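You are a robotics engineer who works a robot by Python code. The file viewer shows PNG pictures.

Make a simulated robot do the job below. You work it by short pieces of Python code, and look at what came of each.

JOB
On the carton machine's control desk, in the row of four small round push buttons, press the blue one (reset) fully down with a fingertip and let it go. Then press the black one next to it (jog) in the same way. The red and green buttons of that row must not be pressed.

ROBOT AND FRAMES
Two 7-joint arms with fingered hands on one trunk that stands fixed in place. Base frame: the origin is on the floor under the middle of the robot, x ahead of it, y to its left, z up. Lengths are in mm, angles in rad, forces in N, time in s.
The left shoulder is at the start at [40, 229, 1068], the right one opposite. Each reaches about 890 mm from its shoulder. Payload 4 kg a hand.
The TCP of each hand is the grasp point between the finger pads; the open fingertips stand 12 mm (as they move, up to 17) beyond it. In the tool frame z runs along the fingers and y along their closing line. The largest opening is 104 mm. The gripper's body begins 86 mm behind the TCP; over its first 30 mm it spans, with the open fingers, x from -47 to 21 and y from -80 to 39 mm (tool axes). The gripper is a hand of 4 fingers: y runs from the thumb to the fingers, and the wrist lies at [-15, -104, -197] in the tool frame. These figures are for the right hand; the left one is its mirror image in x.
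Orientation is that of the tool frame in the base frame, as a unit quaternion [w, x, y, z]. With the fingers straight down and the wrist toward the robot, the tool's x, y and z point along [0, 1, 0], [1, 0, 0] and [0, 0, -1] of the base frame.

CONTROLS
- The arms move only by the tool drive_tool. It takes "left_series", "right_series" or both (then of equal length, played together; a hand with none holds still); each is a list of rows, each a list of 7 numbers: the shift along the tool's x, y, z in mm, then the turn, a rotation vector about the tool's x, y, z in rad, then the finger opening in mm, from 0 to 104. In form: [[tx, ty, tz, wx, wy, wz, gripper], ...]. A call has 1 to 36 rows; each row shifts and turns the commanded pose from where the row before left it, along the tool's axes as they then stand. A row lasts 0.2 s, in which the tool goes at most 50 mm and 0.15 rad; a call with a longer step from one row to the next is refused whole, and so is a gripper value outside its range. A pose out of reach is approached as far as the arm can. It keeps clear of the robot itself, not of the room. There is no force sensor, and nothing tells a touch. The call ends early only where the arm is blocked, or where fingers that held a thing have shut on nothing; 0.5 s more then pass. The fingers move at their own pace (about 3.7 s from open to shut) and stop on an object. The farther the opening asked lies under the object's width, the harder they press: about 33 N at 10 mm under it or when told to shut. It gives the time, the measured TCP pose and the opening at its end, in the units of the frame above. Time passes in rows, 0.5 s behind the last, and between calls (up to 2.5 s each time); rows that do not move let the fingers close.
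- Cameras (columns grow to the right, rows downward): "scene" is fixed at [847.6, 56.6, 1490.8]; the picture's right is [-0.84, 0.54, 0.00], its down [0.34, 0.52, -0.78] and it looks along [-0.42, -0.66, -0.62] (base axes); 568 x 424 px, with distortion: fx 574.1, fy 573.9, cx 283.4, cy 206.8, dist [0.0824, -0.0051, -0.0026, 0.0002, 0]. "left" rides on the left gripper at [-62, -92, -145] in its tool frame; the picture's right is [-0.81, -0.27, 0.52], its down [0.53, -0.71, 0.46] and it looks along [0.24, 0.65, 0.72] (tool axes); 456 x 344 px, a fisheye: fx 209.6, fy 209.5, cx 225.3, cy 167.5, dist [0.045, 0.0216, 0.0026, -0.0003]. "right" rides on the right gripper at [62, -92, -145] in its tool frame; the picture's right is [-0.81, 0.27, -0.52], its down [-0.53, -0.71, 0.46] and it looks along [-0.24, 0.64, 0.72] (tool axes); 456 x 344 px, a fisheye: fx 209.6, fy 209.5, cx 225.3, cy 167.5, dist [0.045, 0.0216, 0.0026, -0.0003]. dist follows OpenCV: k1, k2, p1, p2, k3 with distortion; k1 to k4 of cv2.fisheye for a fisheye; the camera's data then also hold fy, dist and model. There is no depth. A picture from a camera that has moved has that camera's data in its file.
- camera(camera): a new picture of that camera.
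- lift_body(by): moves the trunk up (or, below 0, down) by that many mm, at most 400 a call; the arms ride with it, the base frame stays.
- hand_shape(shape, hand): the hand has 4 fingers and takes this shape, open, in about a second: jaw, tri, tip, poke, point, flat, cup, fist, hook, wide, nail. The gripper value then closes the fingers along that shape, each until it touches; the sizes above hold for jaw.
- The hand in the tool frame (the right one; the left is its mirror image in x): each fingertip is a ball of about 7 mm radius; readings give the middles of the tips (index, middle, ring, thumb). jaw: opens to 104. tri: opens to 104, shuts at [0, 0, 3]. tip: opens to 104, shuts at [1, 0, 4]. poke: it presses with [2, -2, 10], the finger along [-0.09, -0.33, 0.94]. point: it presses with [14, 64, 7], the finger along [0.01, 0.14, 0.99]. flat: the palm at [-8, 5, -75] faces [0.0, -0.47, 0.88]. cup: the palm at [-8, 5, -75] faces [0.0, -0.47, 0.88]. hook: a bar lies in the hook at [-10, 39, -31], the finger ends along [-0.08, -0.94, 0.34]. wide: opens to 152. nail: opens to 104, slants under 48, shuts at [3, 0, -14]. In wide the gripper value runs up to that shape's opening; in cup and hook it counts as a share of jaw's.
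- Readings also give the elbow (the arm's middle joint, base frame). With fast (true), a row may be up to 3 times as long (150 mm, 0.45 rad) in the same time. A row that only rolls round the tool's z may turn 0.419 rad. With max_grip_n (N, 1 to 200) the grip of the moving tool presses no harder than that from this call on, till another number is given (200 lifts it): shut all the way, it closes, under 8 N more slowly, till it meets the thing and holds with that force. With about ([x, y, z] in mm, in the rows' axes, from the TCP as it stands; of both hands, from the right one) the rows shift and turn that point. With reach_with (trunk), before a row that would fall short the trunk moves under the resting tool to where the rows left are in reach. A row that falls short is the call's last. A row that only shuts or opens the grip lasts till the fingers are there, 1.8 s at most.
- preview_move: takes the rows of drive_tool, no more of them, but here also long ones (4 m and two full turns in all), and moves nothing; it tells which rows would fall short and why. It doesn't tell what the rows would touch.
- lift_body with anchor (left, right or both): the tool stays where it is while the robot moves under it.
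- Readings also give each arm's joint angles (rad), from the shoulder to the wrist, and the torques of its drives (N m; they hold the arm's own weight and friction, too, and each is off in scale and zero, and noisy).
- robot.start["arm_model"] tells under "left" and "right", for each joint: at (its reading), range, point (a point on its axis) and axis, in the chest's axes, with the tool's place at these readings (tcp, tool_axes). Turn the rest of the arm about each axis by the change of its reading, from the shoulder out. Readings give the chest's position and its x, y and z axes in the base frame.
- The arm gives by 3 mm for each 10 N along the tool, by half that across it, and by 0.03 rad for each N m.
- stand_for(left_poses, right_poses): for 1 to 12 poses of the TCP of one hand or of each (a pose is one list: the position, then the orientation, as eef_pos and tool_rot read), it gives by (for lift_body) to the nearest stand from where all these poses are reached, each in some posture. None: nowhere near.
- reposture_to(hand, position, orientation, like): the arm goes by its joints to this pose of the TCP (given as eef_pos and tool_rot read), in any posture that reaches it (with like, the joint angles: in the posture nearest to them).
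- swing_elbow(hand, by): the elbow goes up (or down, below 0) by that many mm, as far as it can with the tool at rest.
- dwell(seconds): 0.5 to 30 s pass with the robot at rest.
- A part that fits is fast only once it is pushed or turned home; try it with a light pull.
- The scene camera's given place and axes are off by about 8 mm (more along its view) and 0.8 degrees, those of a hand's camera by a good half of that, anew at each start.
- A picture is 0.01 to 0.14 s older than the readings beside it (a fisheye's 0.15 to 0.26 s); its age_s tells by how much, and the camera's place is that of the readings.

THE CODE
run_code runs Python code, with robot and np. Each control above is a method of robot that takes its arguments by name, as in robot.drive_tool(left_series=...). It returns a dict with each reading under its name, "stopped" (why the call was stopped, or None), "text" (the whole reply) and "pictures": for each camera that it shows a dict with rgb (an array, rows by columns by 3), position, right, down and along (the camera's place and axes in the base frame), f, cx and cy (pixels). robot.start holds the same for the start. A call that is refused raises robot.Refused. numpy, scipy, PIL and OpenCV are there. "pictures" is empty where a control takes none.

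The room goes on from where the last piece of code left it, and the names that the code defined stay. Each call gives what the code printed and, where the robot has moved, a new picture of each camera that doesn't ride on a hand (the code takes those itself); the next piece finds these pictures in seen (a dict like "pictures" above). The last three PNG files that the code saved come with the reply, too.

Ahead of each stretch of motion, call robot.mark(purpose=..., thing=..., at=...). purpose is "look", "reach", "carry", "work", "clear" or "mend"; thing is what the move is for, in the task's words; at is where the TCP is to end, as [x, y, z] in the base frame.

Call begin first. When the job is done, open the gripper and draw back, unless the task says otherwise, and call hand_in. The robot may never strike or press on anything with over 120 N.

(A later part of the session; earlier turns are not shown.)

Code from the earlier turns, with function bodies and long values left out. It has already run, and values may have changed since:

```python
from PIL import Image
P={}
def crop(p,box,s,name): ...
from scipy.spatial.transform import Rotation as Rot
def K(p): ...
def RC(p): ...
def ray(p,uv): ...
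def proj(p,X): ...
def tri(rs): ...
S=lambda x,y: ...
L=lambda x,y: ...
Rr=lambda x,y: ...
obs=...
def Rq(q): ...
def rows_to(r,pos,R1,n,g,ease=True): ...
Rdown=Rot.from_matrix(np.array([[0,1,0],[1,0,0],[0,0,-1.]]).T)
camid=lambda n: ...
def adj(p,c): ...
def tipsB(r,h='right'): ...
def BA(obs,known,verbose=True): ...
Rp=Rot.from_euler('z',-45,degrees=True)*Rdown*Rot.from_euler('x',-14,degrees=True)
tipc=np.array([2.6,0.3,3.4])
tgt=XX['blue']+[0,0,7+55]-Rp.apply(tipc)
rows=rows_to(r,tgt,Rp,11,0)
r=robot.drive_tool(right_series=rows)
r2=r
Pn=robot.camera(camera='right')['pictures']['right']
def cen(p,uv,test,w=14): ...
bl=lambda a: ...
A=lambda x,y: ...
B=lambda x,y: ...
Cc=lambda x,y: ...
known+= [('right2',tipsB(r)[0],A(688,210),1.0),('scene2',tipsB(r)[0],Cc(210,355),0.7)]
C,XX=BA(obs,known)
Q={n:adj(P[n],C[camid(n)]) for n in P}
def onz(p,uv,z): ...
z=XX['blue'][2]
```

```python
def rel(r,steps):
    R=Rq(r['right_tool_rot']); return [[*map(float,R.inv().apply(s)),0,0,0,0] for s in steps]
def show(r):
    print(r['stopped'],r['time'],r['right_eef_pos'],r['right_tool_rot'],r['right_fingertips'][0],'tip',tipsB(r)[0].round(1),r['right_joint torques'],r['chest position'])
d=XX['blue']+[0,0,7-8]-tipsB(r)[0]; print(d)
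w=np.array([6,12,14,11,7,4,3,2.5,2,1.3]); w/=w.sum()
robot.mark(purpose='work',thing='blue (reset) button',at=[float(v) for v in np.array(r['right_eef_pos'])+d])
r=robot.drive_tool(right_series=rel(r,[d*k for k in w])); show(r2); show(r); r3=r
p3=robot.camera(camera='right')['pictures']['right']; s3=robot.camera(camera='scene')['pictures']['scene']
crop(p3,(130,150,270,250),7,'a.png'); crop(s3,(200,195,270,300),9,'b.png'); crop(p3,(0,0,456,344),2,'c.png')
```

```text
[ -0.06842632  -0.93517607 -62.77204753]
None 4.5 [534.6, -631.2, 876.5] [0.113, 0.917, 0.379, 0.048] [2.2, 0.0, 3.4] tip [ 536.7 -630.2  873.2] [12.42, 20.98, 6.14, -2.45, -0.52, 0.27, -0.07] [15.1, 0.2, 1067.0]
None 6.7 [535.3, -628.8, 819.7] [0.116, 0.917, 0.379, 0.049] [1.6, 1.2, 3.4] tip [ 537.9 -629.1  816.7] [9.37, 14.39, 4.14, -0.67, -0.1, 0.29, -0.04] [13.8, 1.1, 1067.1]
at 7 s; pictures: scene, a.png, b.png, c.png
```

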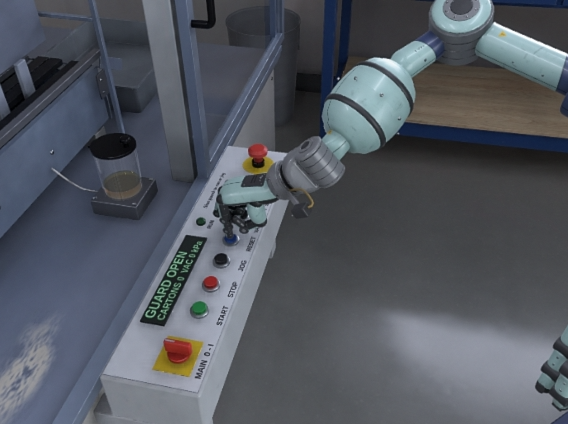

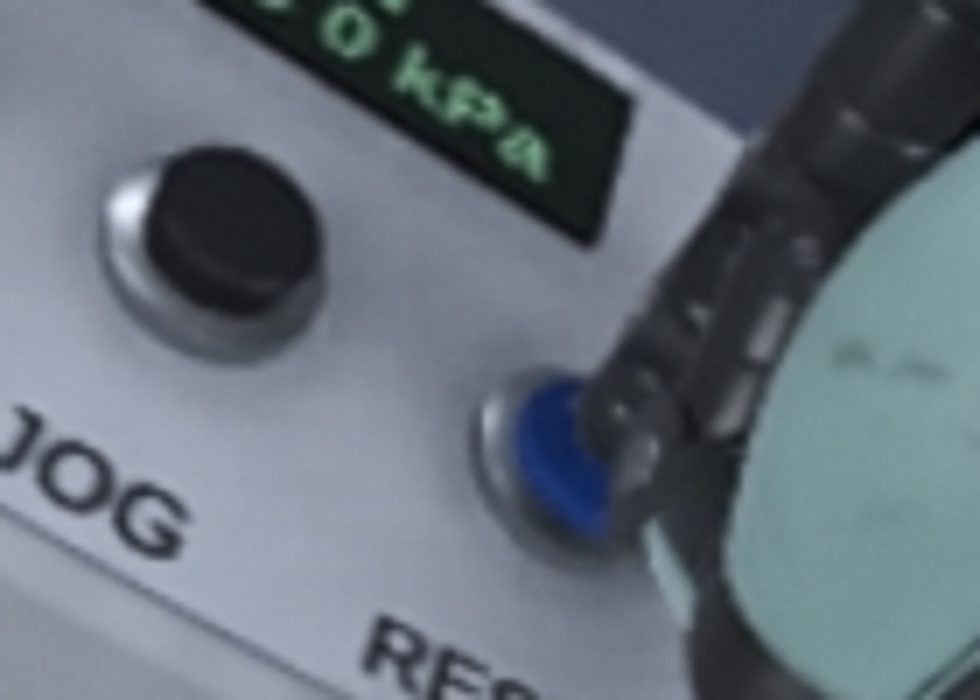

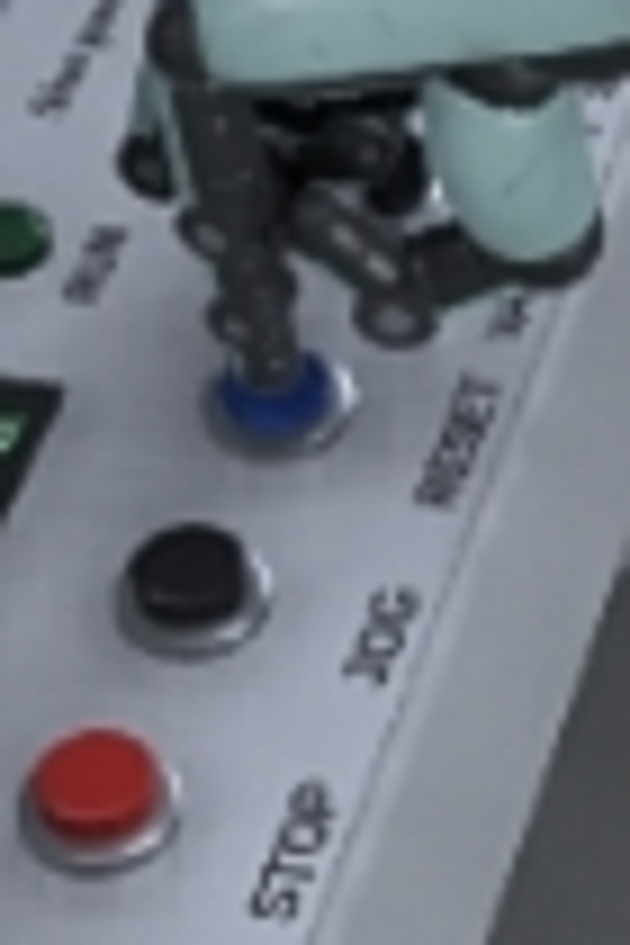

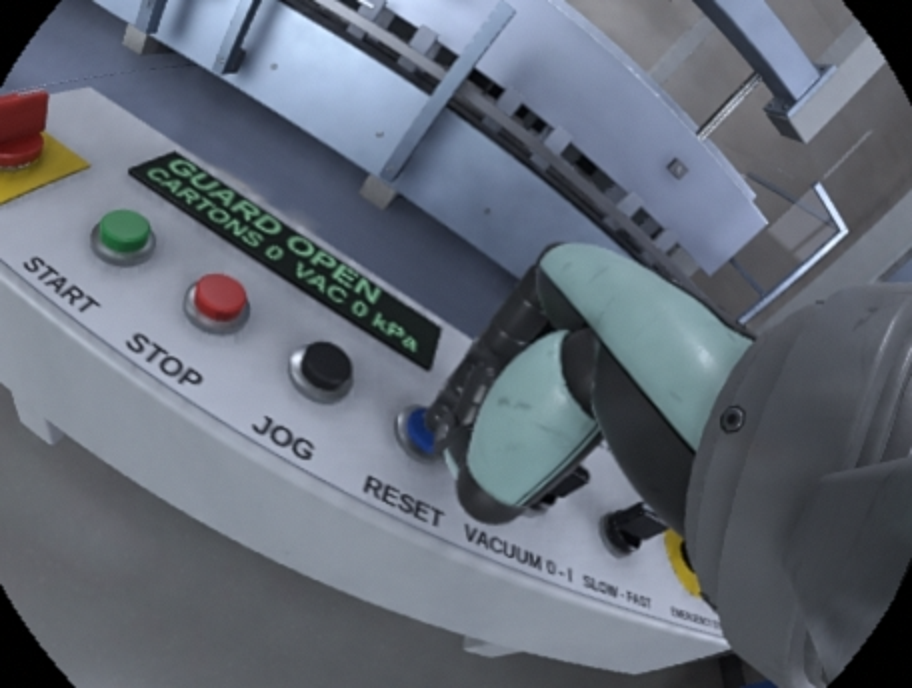

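```python
am=robot.start['arm_model']['right']
def jac(r):
    q=np.array(r['right_joint angles'])-am['at']; pts=np.array(am['point'],float); ax=np.array(am['axis'],float); t=np.array(am['tcp'],float)
    for i in range(7):
        R=Rot.from_rotvec(ax[i]*q[i]); o=pts[i].copy()
        if i<6:
            pts[i+1:]=R.apply(pts[i+1:]-o)+o; ax[i+1:]=R.apply(ax[i+1:])
        t=R.apply(t-o)+o
    return np.cross(ax,(t-pts)/1000)
def force(r,ref):
    dt=np.array(r['right_joint torques'])-ref['right_joint torques']; J=jac(r)
    print('F',np.linalg.lstsq(J,dt,rcond=None)[0].round(1),'Jz',J[:,2].round(2),'dt',dt.round(2))
force(r3,r2)
a=Image.fromarray(P['scene']['rgb']).crop((216,225,246,252)).resize((540,486),Image.BICUBIC)
b=Image.fromarray(s3['rgb']).crop((216,225,246,252)).resize((540,486),Image.BICUBIC)
im=Image.new('RGB',(1080,486)); im.paste(a,(0,0)); im.paste(b,(540,0)); im.save('a.png')
av=np.mean([robot.camera(camera='right')['pictures']['right']['rgb'] for _ in range(4)],0)
crop({'rgb':np.clip(av*1.5,0,255).astype(np.uint8)},(138,162,238,242),10,'b.png')
```

```text
F [-6.7  1.9 -4.7] Jz [ 0.49  0.32  0.41 -0.13 -0.11  0.    0.01] dt [-3.05 -6.59 -2.    1.78  0.42  0.02  0.03]
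at 7 s; pictures: a.png, b.png
```

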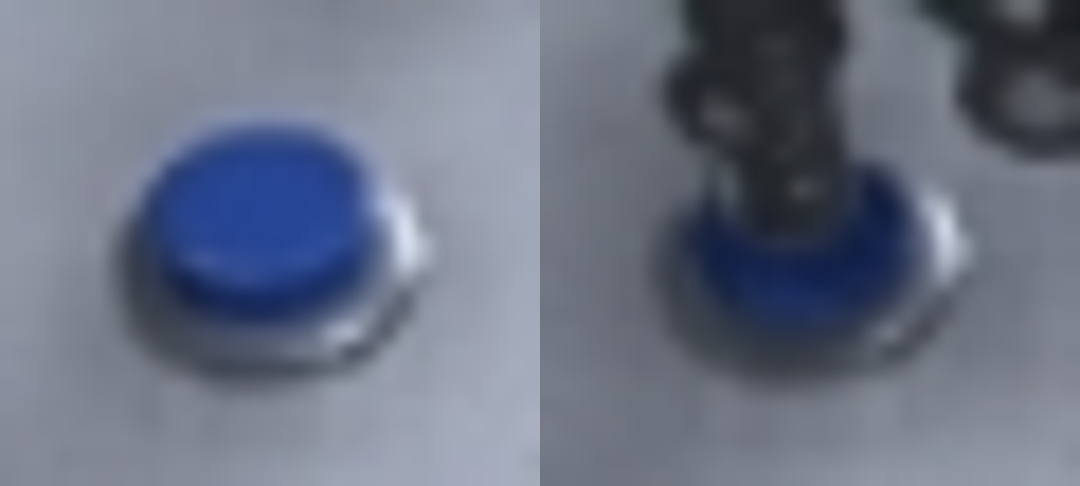

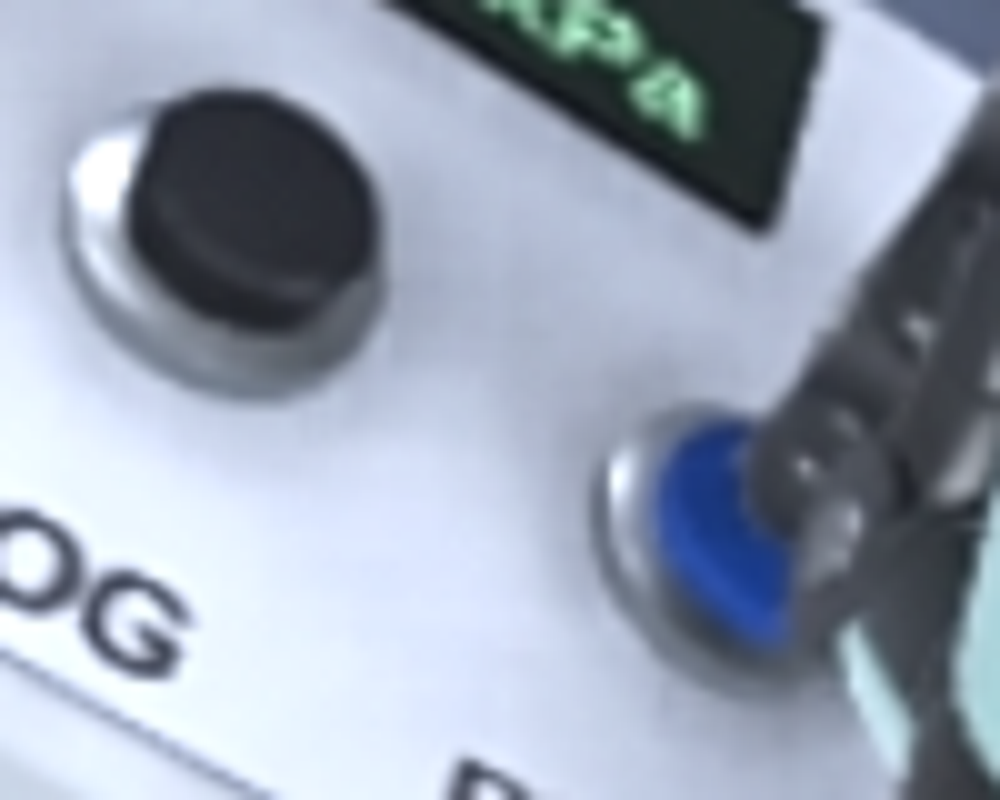

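```python
robot.mark(purpose='work',thing='blue (reset) button',at=[535.0,-630.0,818.0])
r=robot.drive_tool(right_series=rel(r2,[[0,0,-2.],[0,0,-2.]])); show(r3); show(r); r4=r; force(r4,r2)
p4=robot.camera(camera='right')['pictures']['right']; s4=robot.camera(camera='scene')['pictures']['scene']
def side(ps,box,s,name):
    ims=[Image.fromarray(p['rgb']).crop(box) for p in ps]; w,h=ims[0].size
    im=Image.new('RGB',(w*s*len(ims),h*s))
    for i,a in enumerate(ims): im.paste(a.resize((w*s,h*s),Image.BICUBIC),(i*w*s,0))
    im.save(name)
side([P['scene'],s3,s4],(216,225,246,252),13,'a.png')
crop({'rgb':np.clip(p4['rgb']*1.5,0,255).astype(np.uint8)},(138,162,238,242),10,'b.png')
```

```text
None 6.7 [535.3, -628.8, 819.7] [0.116, 0.917, 0.379, 0.049] [1.6, 1.2, 3.4] tip [ 537.9 -629.1  816.7] [9.37, 14.39, 4.14, -0.67, -0.1, 0.29, -0.04] [13.8, 1.1, 1067.1]
None 7.6 [536.2, -629.1, 817.9] [0.117, 0.917, 0.379, 0.052] [1.6, 1.2, 3.4] tip [ 538.8 -629.4  814.9] [3.78, 12.25, 2.14, 0.57, 0.68, 0.73, -0.11] [13.3, 1.5, 1066.1]
F [  2.9   0.9 -18.8] Jz [ 0.49  0.32  0.41 -0.13 -0.11  0.    0.01] dt [-8.64 -8.73 -4.    3.02  1.2   0.46 -0.04]
at 8 s; pictures: scene, a.png, b.png
```

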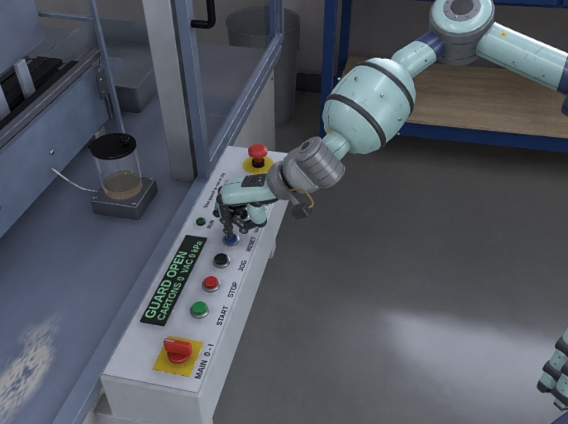

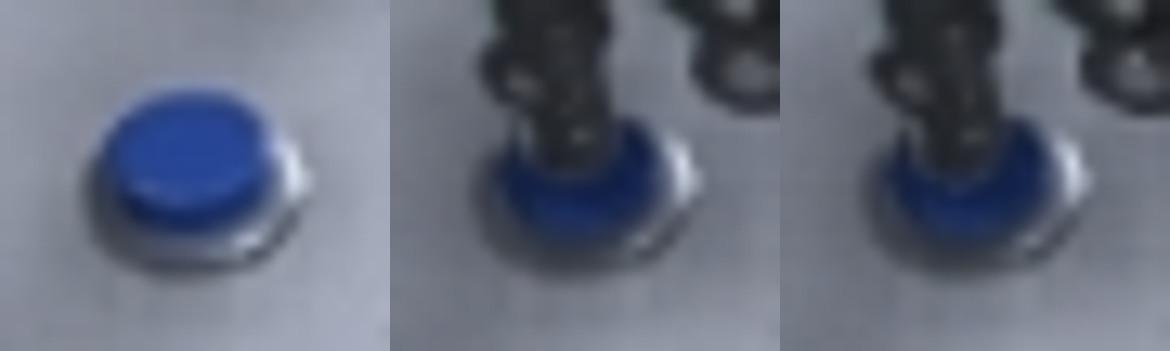

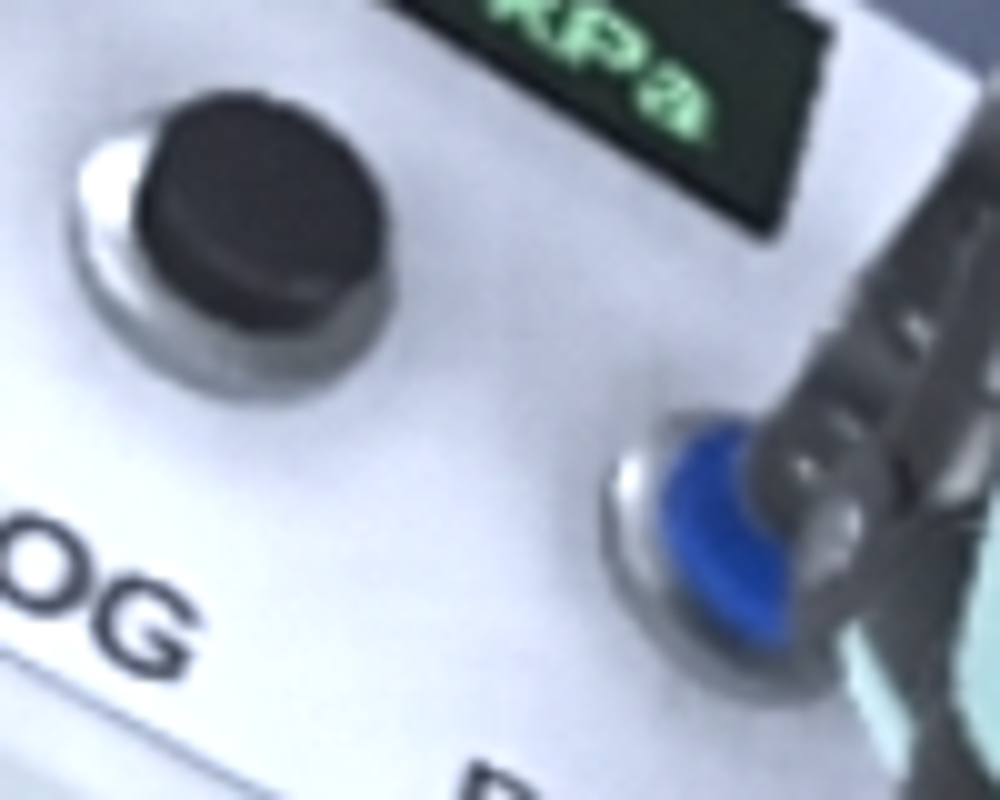

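```python
cmd=np.array(r2['right_eef_pos'])+d+[0,0,-4]; print(cmd)
up=[[0,0,z] for z in (5,10,11,6)]; cmd=cmd+np.sum(up,0)
robot.mark(purpose='clear',thing='blue (reset) button',at=[float(v) for v in cmd])
r=robot.drive_tool(right_series=rel(r2,up)); show(r)
dv=XX['black']-XX['blue']; dv[2]=0
if r['stopped'] is None and r['right_eef_pos'][2]>837:
    steps=[dv*k for k in (.12,.24,.28,.24,.12)]; cmd=cmd+dv
    robot.mark(purpose='reach',thing='black (jog) button',at=[float(v) for v in cmd])
    r=robot.drive_tool(right_series=rel(r2,steps)); show(r); r5=r
p5=robot.camera(camera='right')['pictures']['right']; s5=robot.camera(camera='scene')['pictures']['scene']
crop(p5,(0,0,456,344),2,'a.png'); crop(s5,(190,195,270,320),8,'b.png'); print(cmd)
```

```text
[ 534.53157368 -632.13517607  809.72795247]
None 9.4 [532.6, -631.1, 842.7] [0.112, 0.917, 0.38, 0.048] [2.0, -0.4, 2.8] tip [ 534.2 -629.9  839.9] [12.87, 18.11, 5.31, -1.78, -0.52, 0.07, -0.04] [14.8, 0.2, 1067.5]
None 10.9 [573.5, -592.6, 842.7] [0.113, 0.917, 0.379, 0.048] [2.0, -0.4, 2.8] tip [ 575.1 -591.4  839.9] [15.86, 13.36, 5.13, -2.9, -0.59, 0.01, 0.0] [15.0, 0.3, 1067.5]
[ 573.76330223 -593.36529032  841.72795247]
at 11 s; pictures: scene, a.png, b.png
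```

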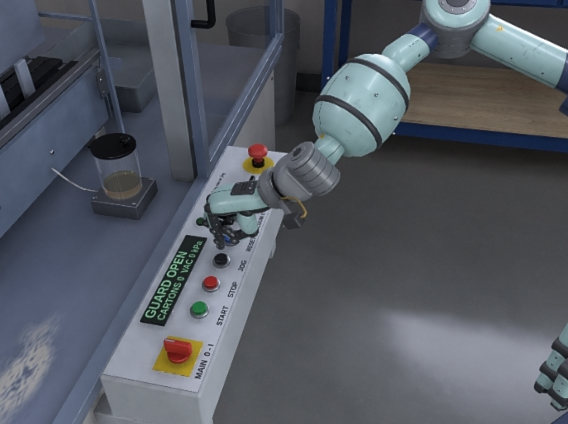

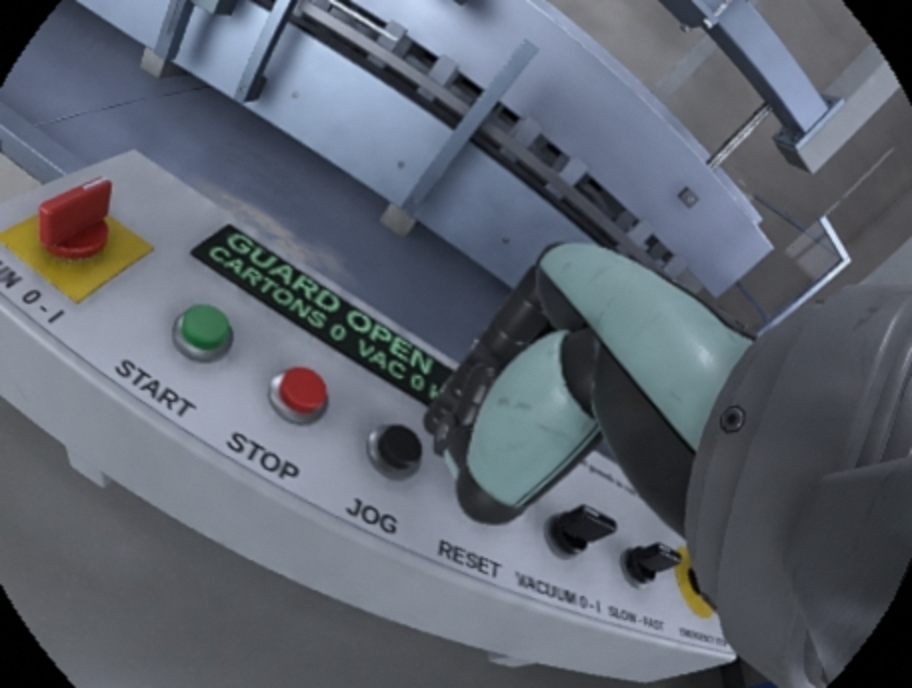

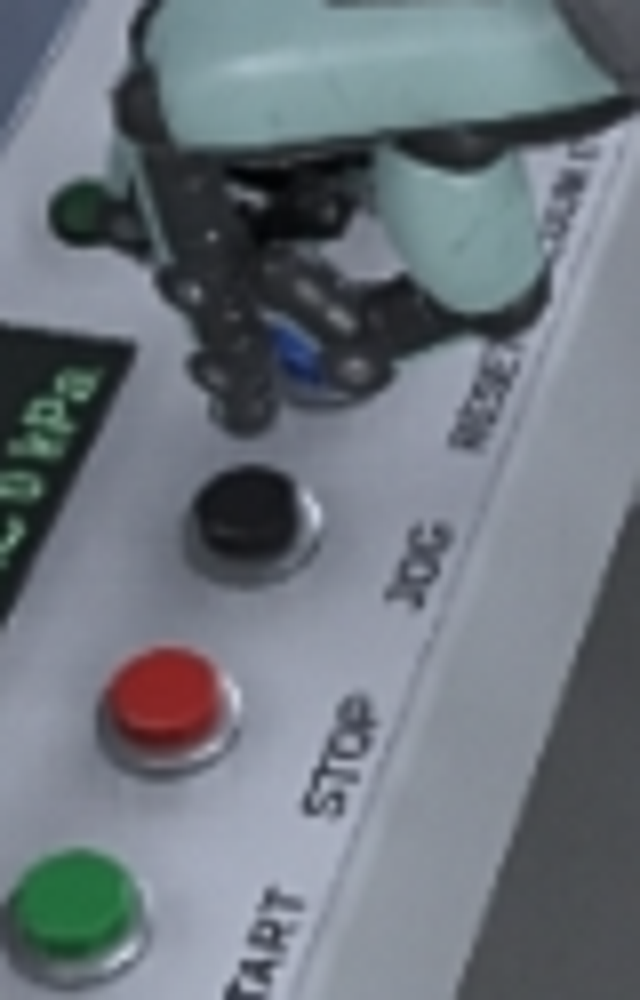

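```python
dn=[[0,0,-z] for z in (5,8,7,4.5,3.5,2.5,1.5)]; cmd=cmd+np.sum(dn,0)
robot.mark(purpose='work',thing='black (jog) button',at=[574.0,-592.5,818.0])
r=robot.drive_tool(right_series=rel(r2,dn)); show(r); r6=r; force(r6,r5)
p6=robot.camera(camera='right')['pictures']['right']; s6=robot.camera(camera='scene')['pictures']['scene']
side([P['scene'],s6],(200,225,246,275),12,'a.png')
crop({'rgb':np.clip(p6['rgb']*1.5,0,255).astype(np.uint8)},(138,162,238,242),10,'b.png'); crop(p6,(0,0,456,344),2,'c.png')
```

```text
None 12.6 [573.0, -590.9, 818.6] [0.117, 0.917, 0.378, 0.05] [2.1, 0.4, 3.4] tip [ 575.4 -590.3  815.4] [7.31, 10.38, 2.5, -0.21, 0.55, 0.74, -0.15] [12.8, 1.6, 1066.7]
F [  9.1   0.2 -18.9] Jz [ 0.53  0.24  0.37 -0.17 -0.11 -0.02  0.01] dt [-8.55 -2.98 -2.63  2.69  1.14  0.73 -0.15]
at 13 s; pictures: scene, a.png, b.png, c.png
```

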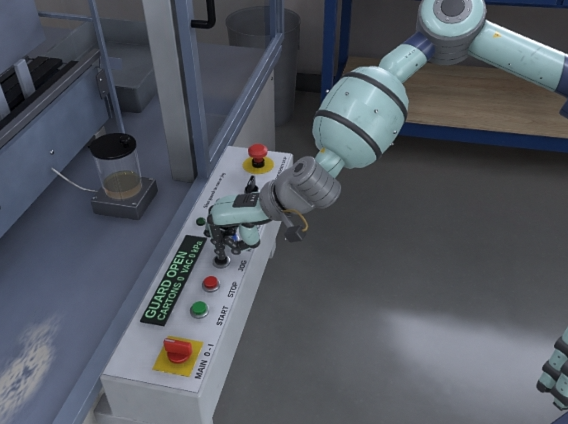

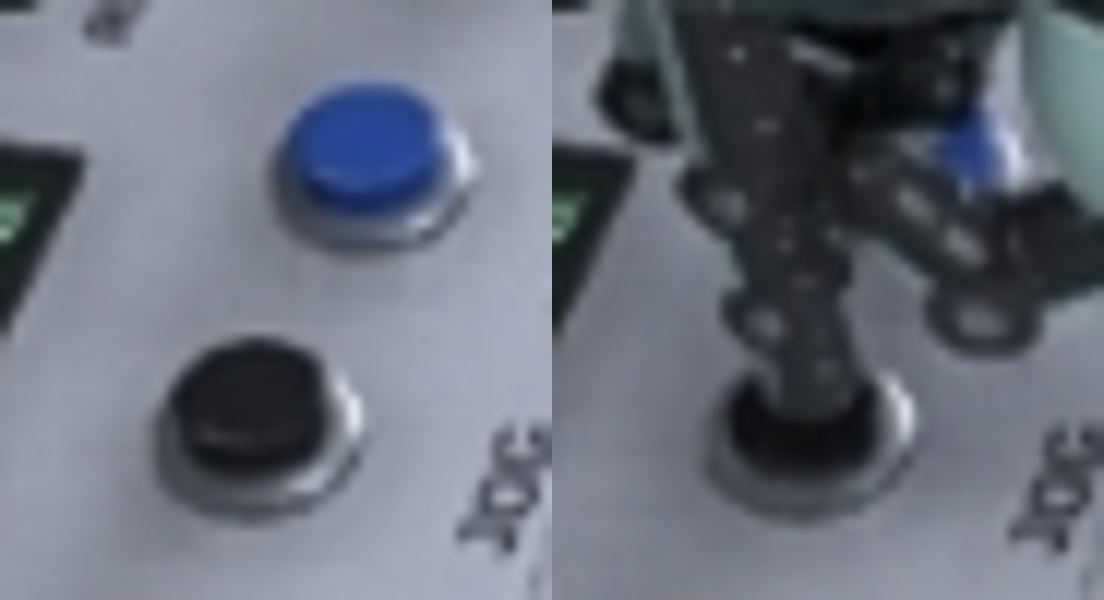

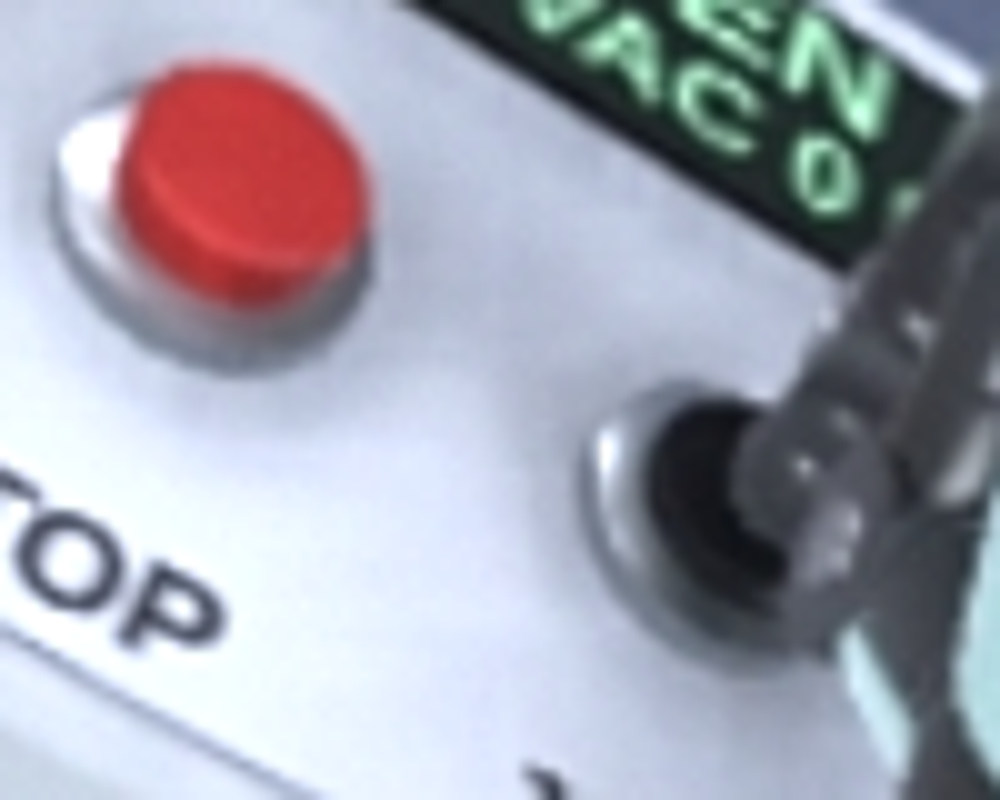

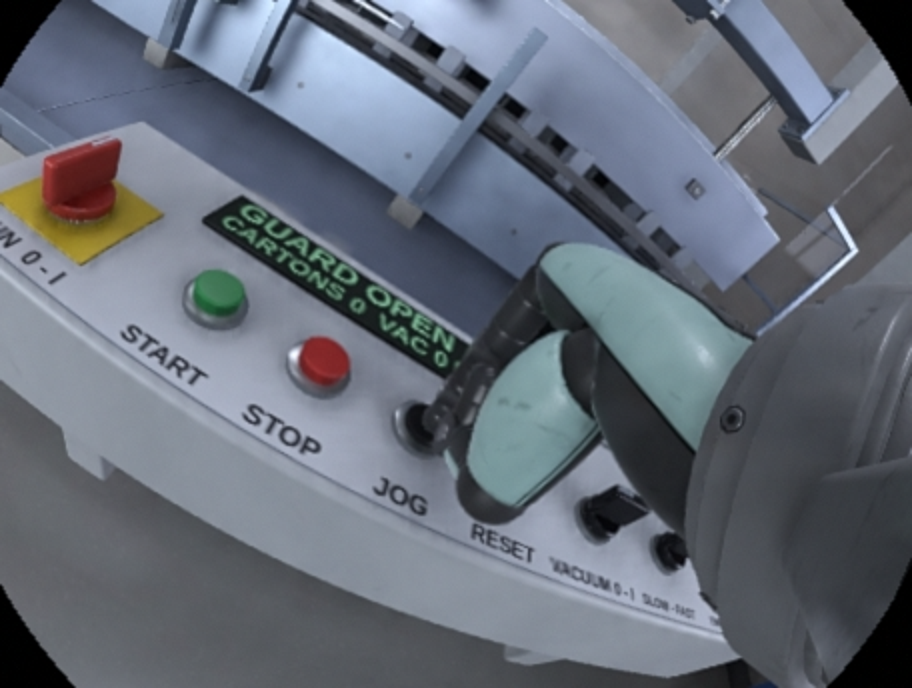

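```python
steps=[[0,0,6],[0,0,13],[-2,2,20],[-7,7,24],[-13,13,24],[-18,18,21],[-19,19,16],[-14,14,10],[-6,6,4]]
rows=rel(r2,steps)
for row in rows[4:]: row[6]=104
cmd=cmd+np.sum(steps,0)
print(robot.preview_move(right_series=rows)['text'])
robot.mark(purpose='clear',thing='black (jog) button',at=[float(v) for v in cmd])
r=robot.drive_tool(right_series=rows); print(r['text'])
p7=robot.camera(camera='right')['pictures']['right']; s7=robot.camera(camera='scene')['pictures']['scene']
side([P['scene'],s7],(140,135,300,390),3,'a.png'); side([P['scene'],s7],(185,225,246,322),8,'b.png'); crop(p7,(0,0,456,344),2,'c.png')
```

```text
every row is in reach
right fingertips at the last pose, as now bent (base frame): [[495.0, -512.0, 947.0], [476.0, -508.0, 994.0], [461.0, -516.0, 1001.0], [487.0, -499.0, 989.0]]
time: 14.9
left_eef_pos: [448.1, -66.2, 1056.9]
left_tool_rot: [-0.001, 0.706, 0.708, 0.001]
left_opening: 103.8
left_shape: jaw
left_fingertips: [[-6.1, 58.5, 3.1], [11.3, 59.4, 4.8], [28.5, 59.9, 0.4], [0.3, -58.6, 2.6]]
left_joint angles: [1.991, 0.18, -1.403, 1.857, -1.763, 1.756, -1.499]
left_joint torques: [14.92, 2.61, 6.08, -2.26, -0.53, -0.06, 0.1]
left_elbow: [352.9, 261.6, 1213.3]
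right_eef_pos: [493.7, -513.5, 950.3]
right_tool_rot: [0.113, 0.917, 0.38, 0.048]
right_opening: 0.0
right_shape: poke
right_fingertips: [[1.8, 1.1, 2.8], [-8.5, -4.1, -47.3], [-25.5, -6.9, -54.8], [5.7, -4.4, -40.2]]
right_joint angles: [-0.127, 1.813, 0.145, 2.117, 0.876, -1.323, 1.532]
right_joint torques: [10.06, 19.07, 5.7, -2.39, -0.69, 0.16, -0.14]
right_elbow: [82.5, -562.9, 1150.8]
right joints allow a turn about the tool's z of: [2.094, -4.014]
trunk travel left (down, up): [-273.0, 234.0]
chest position: [13.0, -0.5, 1067.7]
chest axes: [[0.9999, -0.0001, -0.0135], [0.0001, 1.0, 0.0001], [0.0135, -0.0001, 0.9999]]
at 15 s; pictures: scene, a.png, b.png, c.png
```

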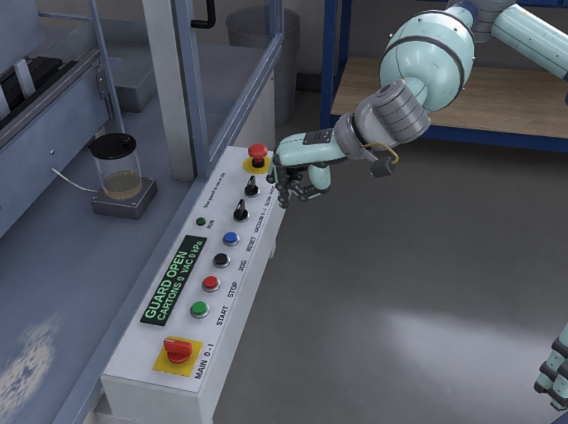

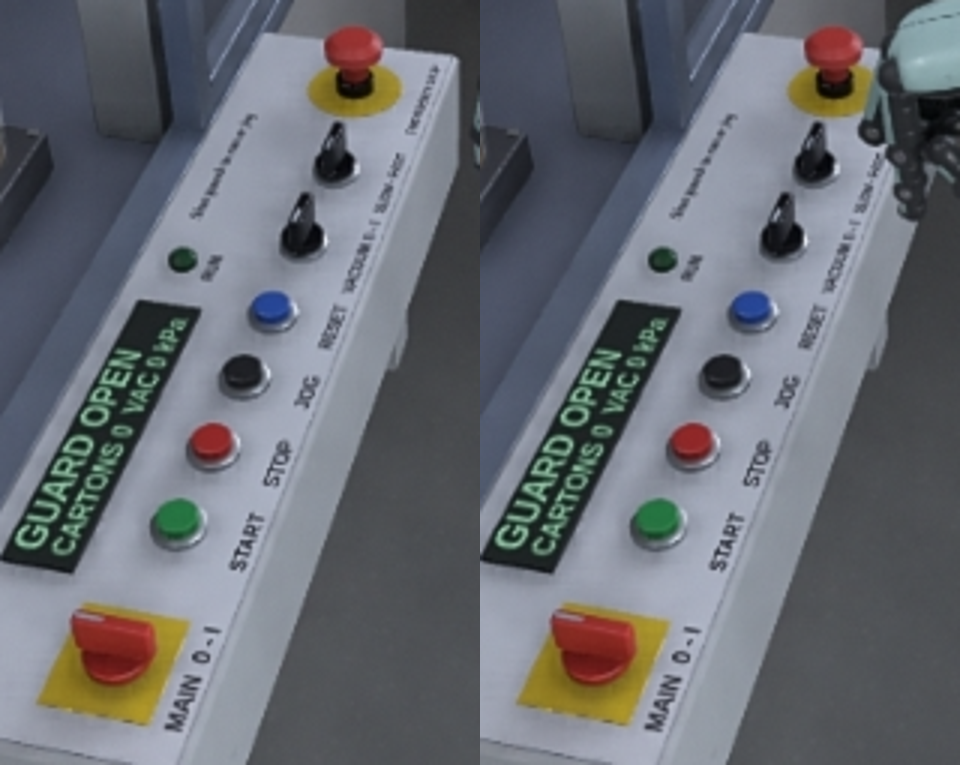

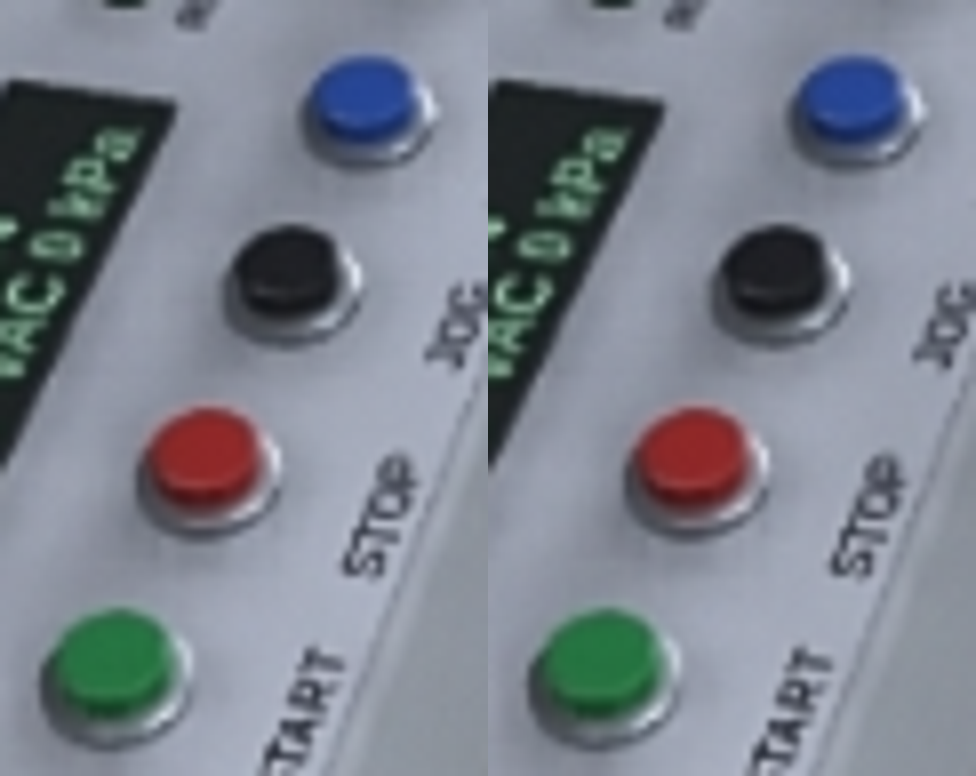

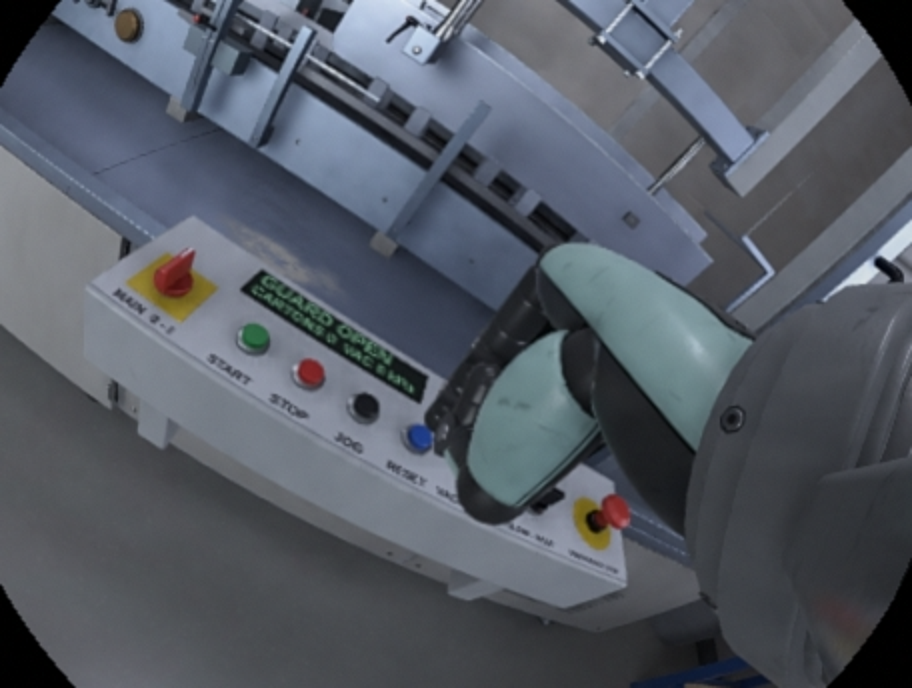

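```python
robot.mark(purpose='clear',thing='black (jog) button',at=r['right_eef_pos'])
r=robot.hand_shape(shape='jaw',hand='right'); show(r); print(r['right_opening'],r['right_shape'])
```

```text
None 15.8 [494.0, -513.6, 950.3] [0.113, 0.917, 0.38, 0.047] [4.7, 54.5, 4.0] tip [ 535.4 -548.3  959.7] [11.0, 18.54, 5.18, -1.78, -0.84, 0.1, -0.01] [12.9, -0.4, 1067.7]
94.3 jaw
at 16 s; pictures: scene
```

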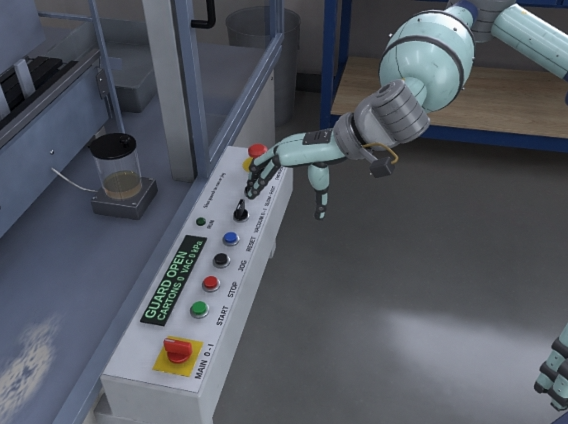

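Request:
hand_in()

```text
Handed in.
```

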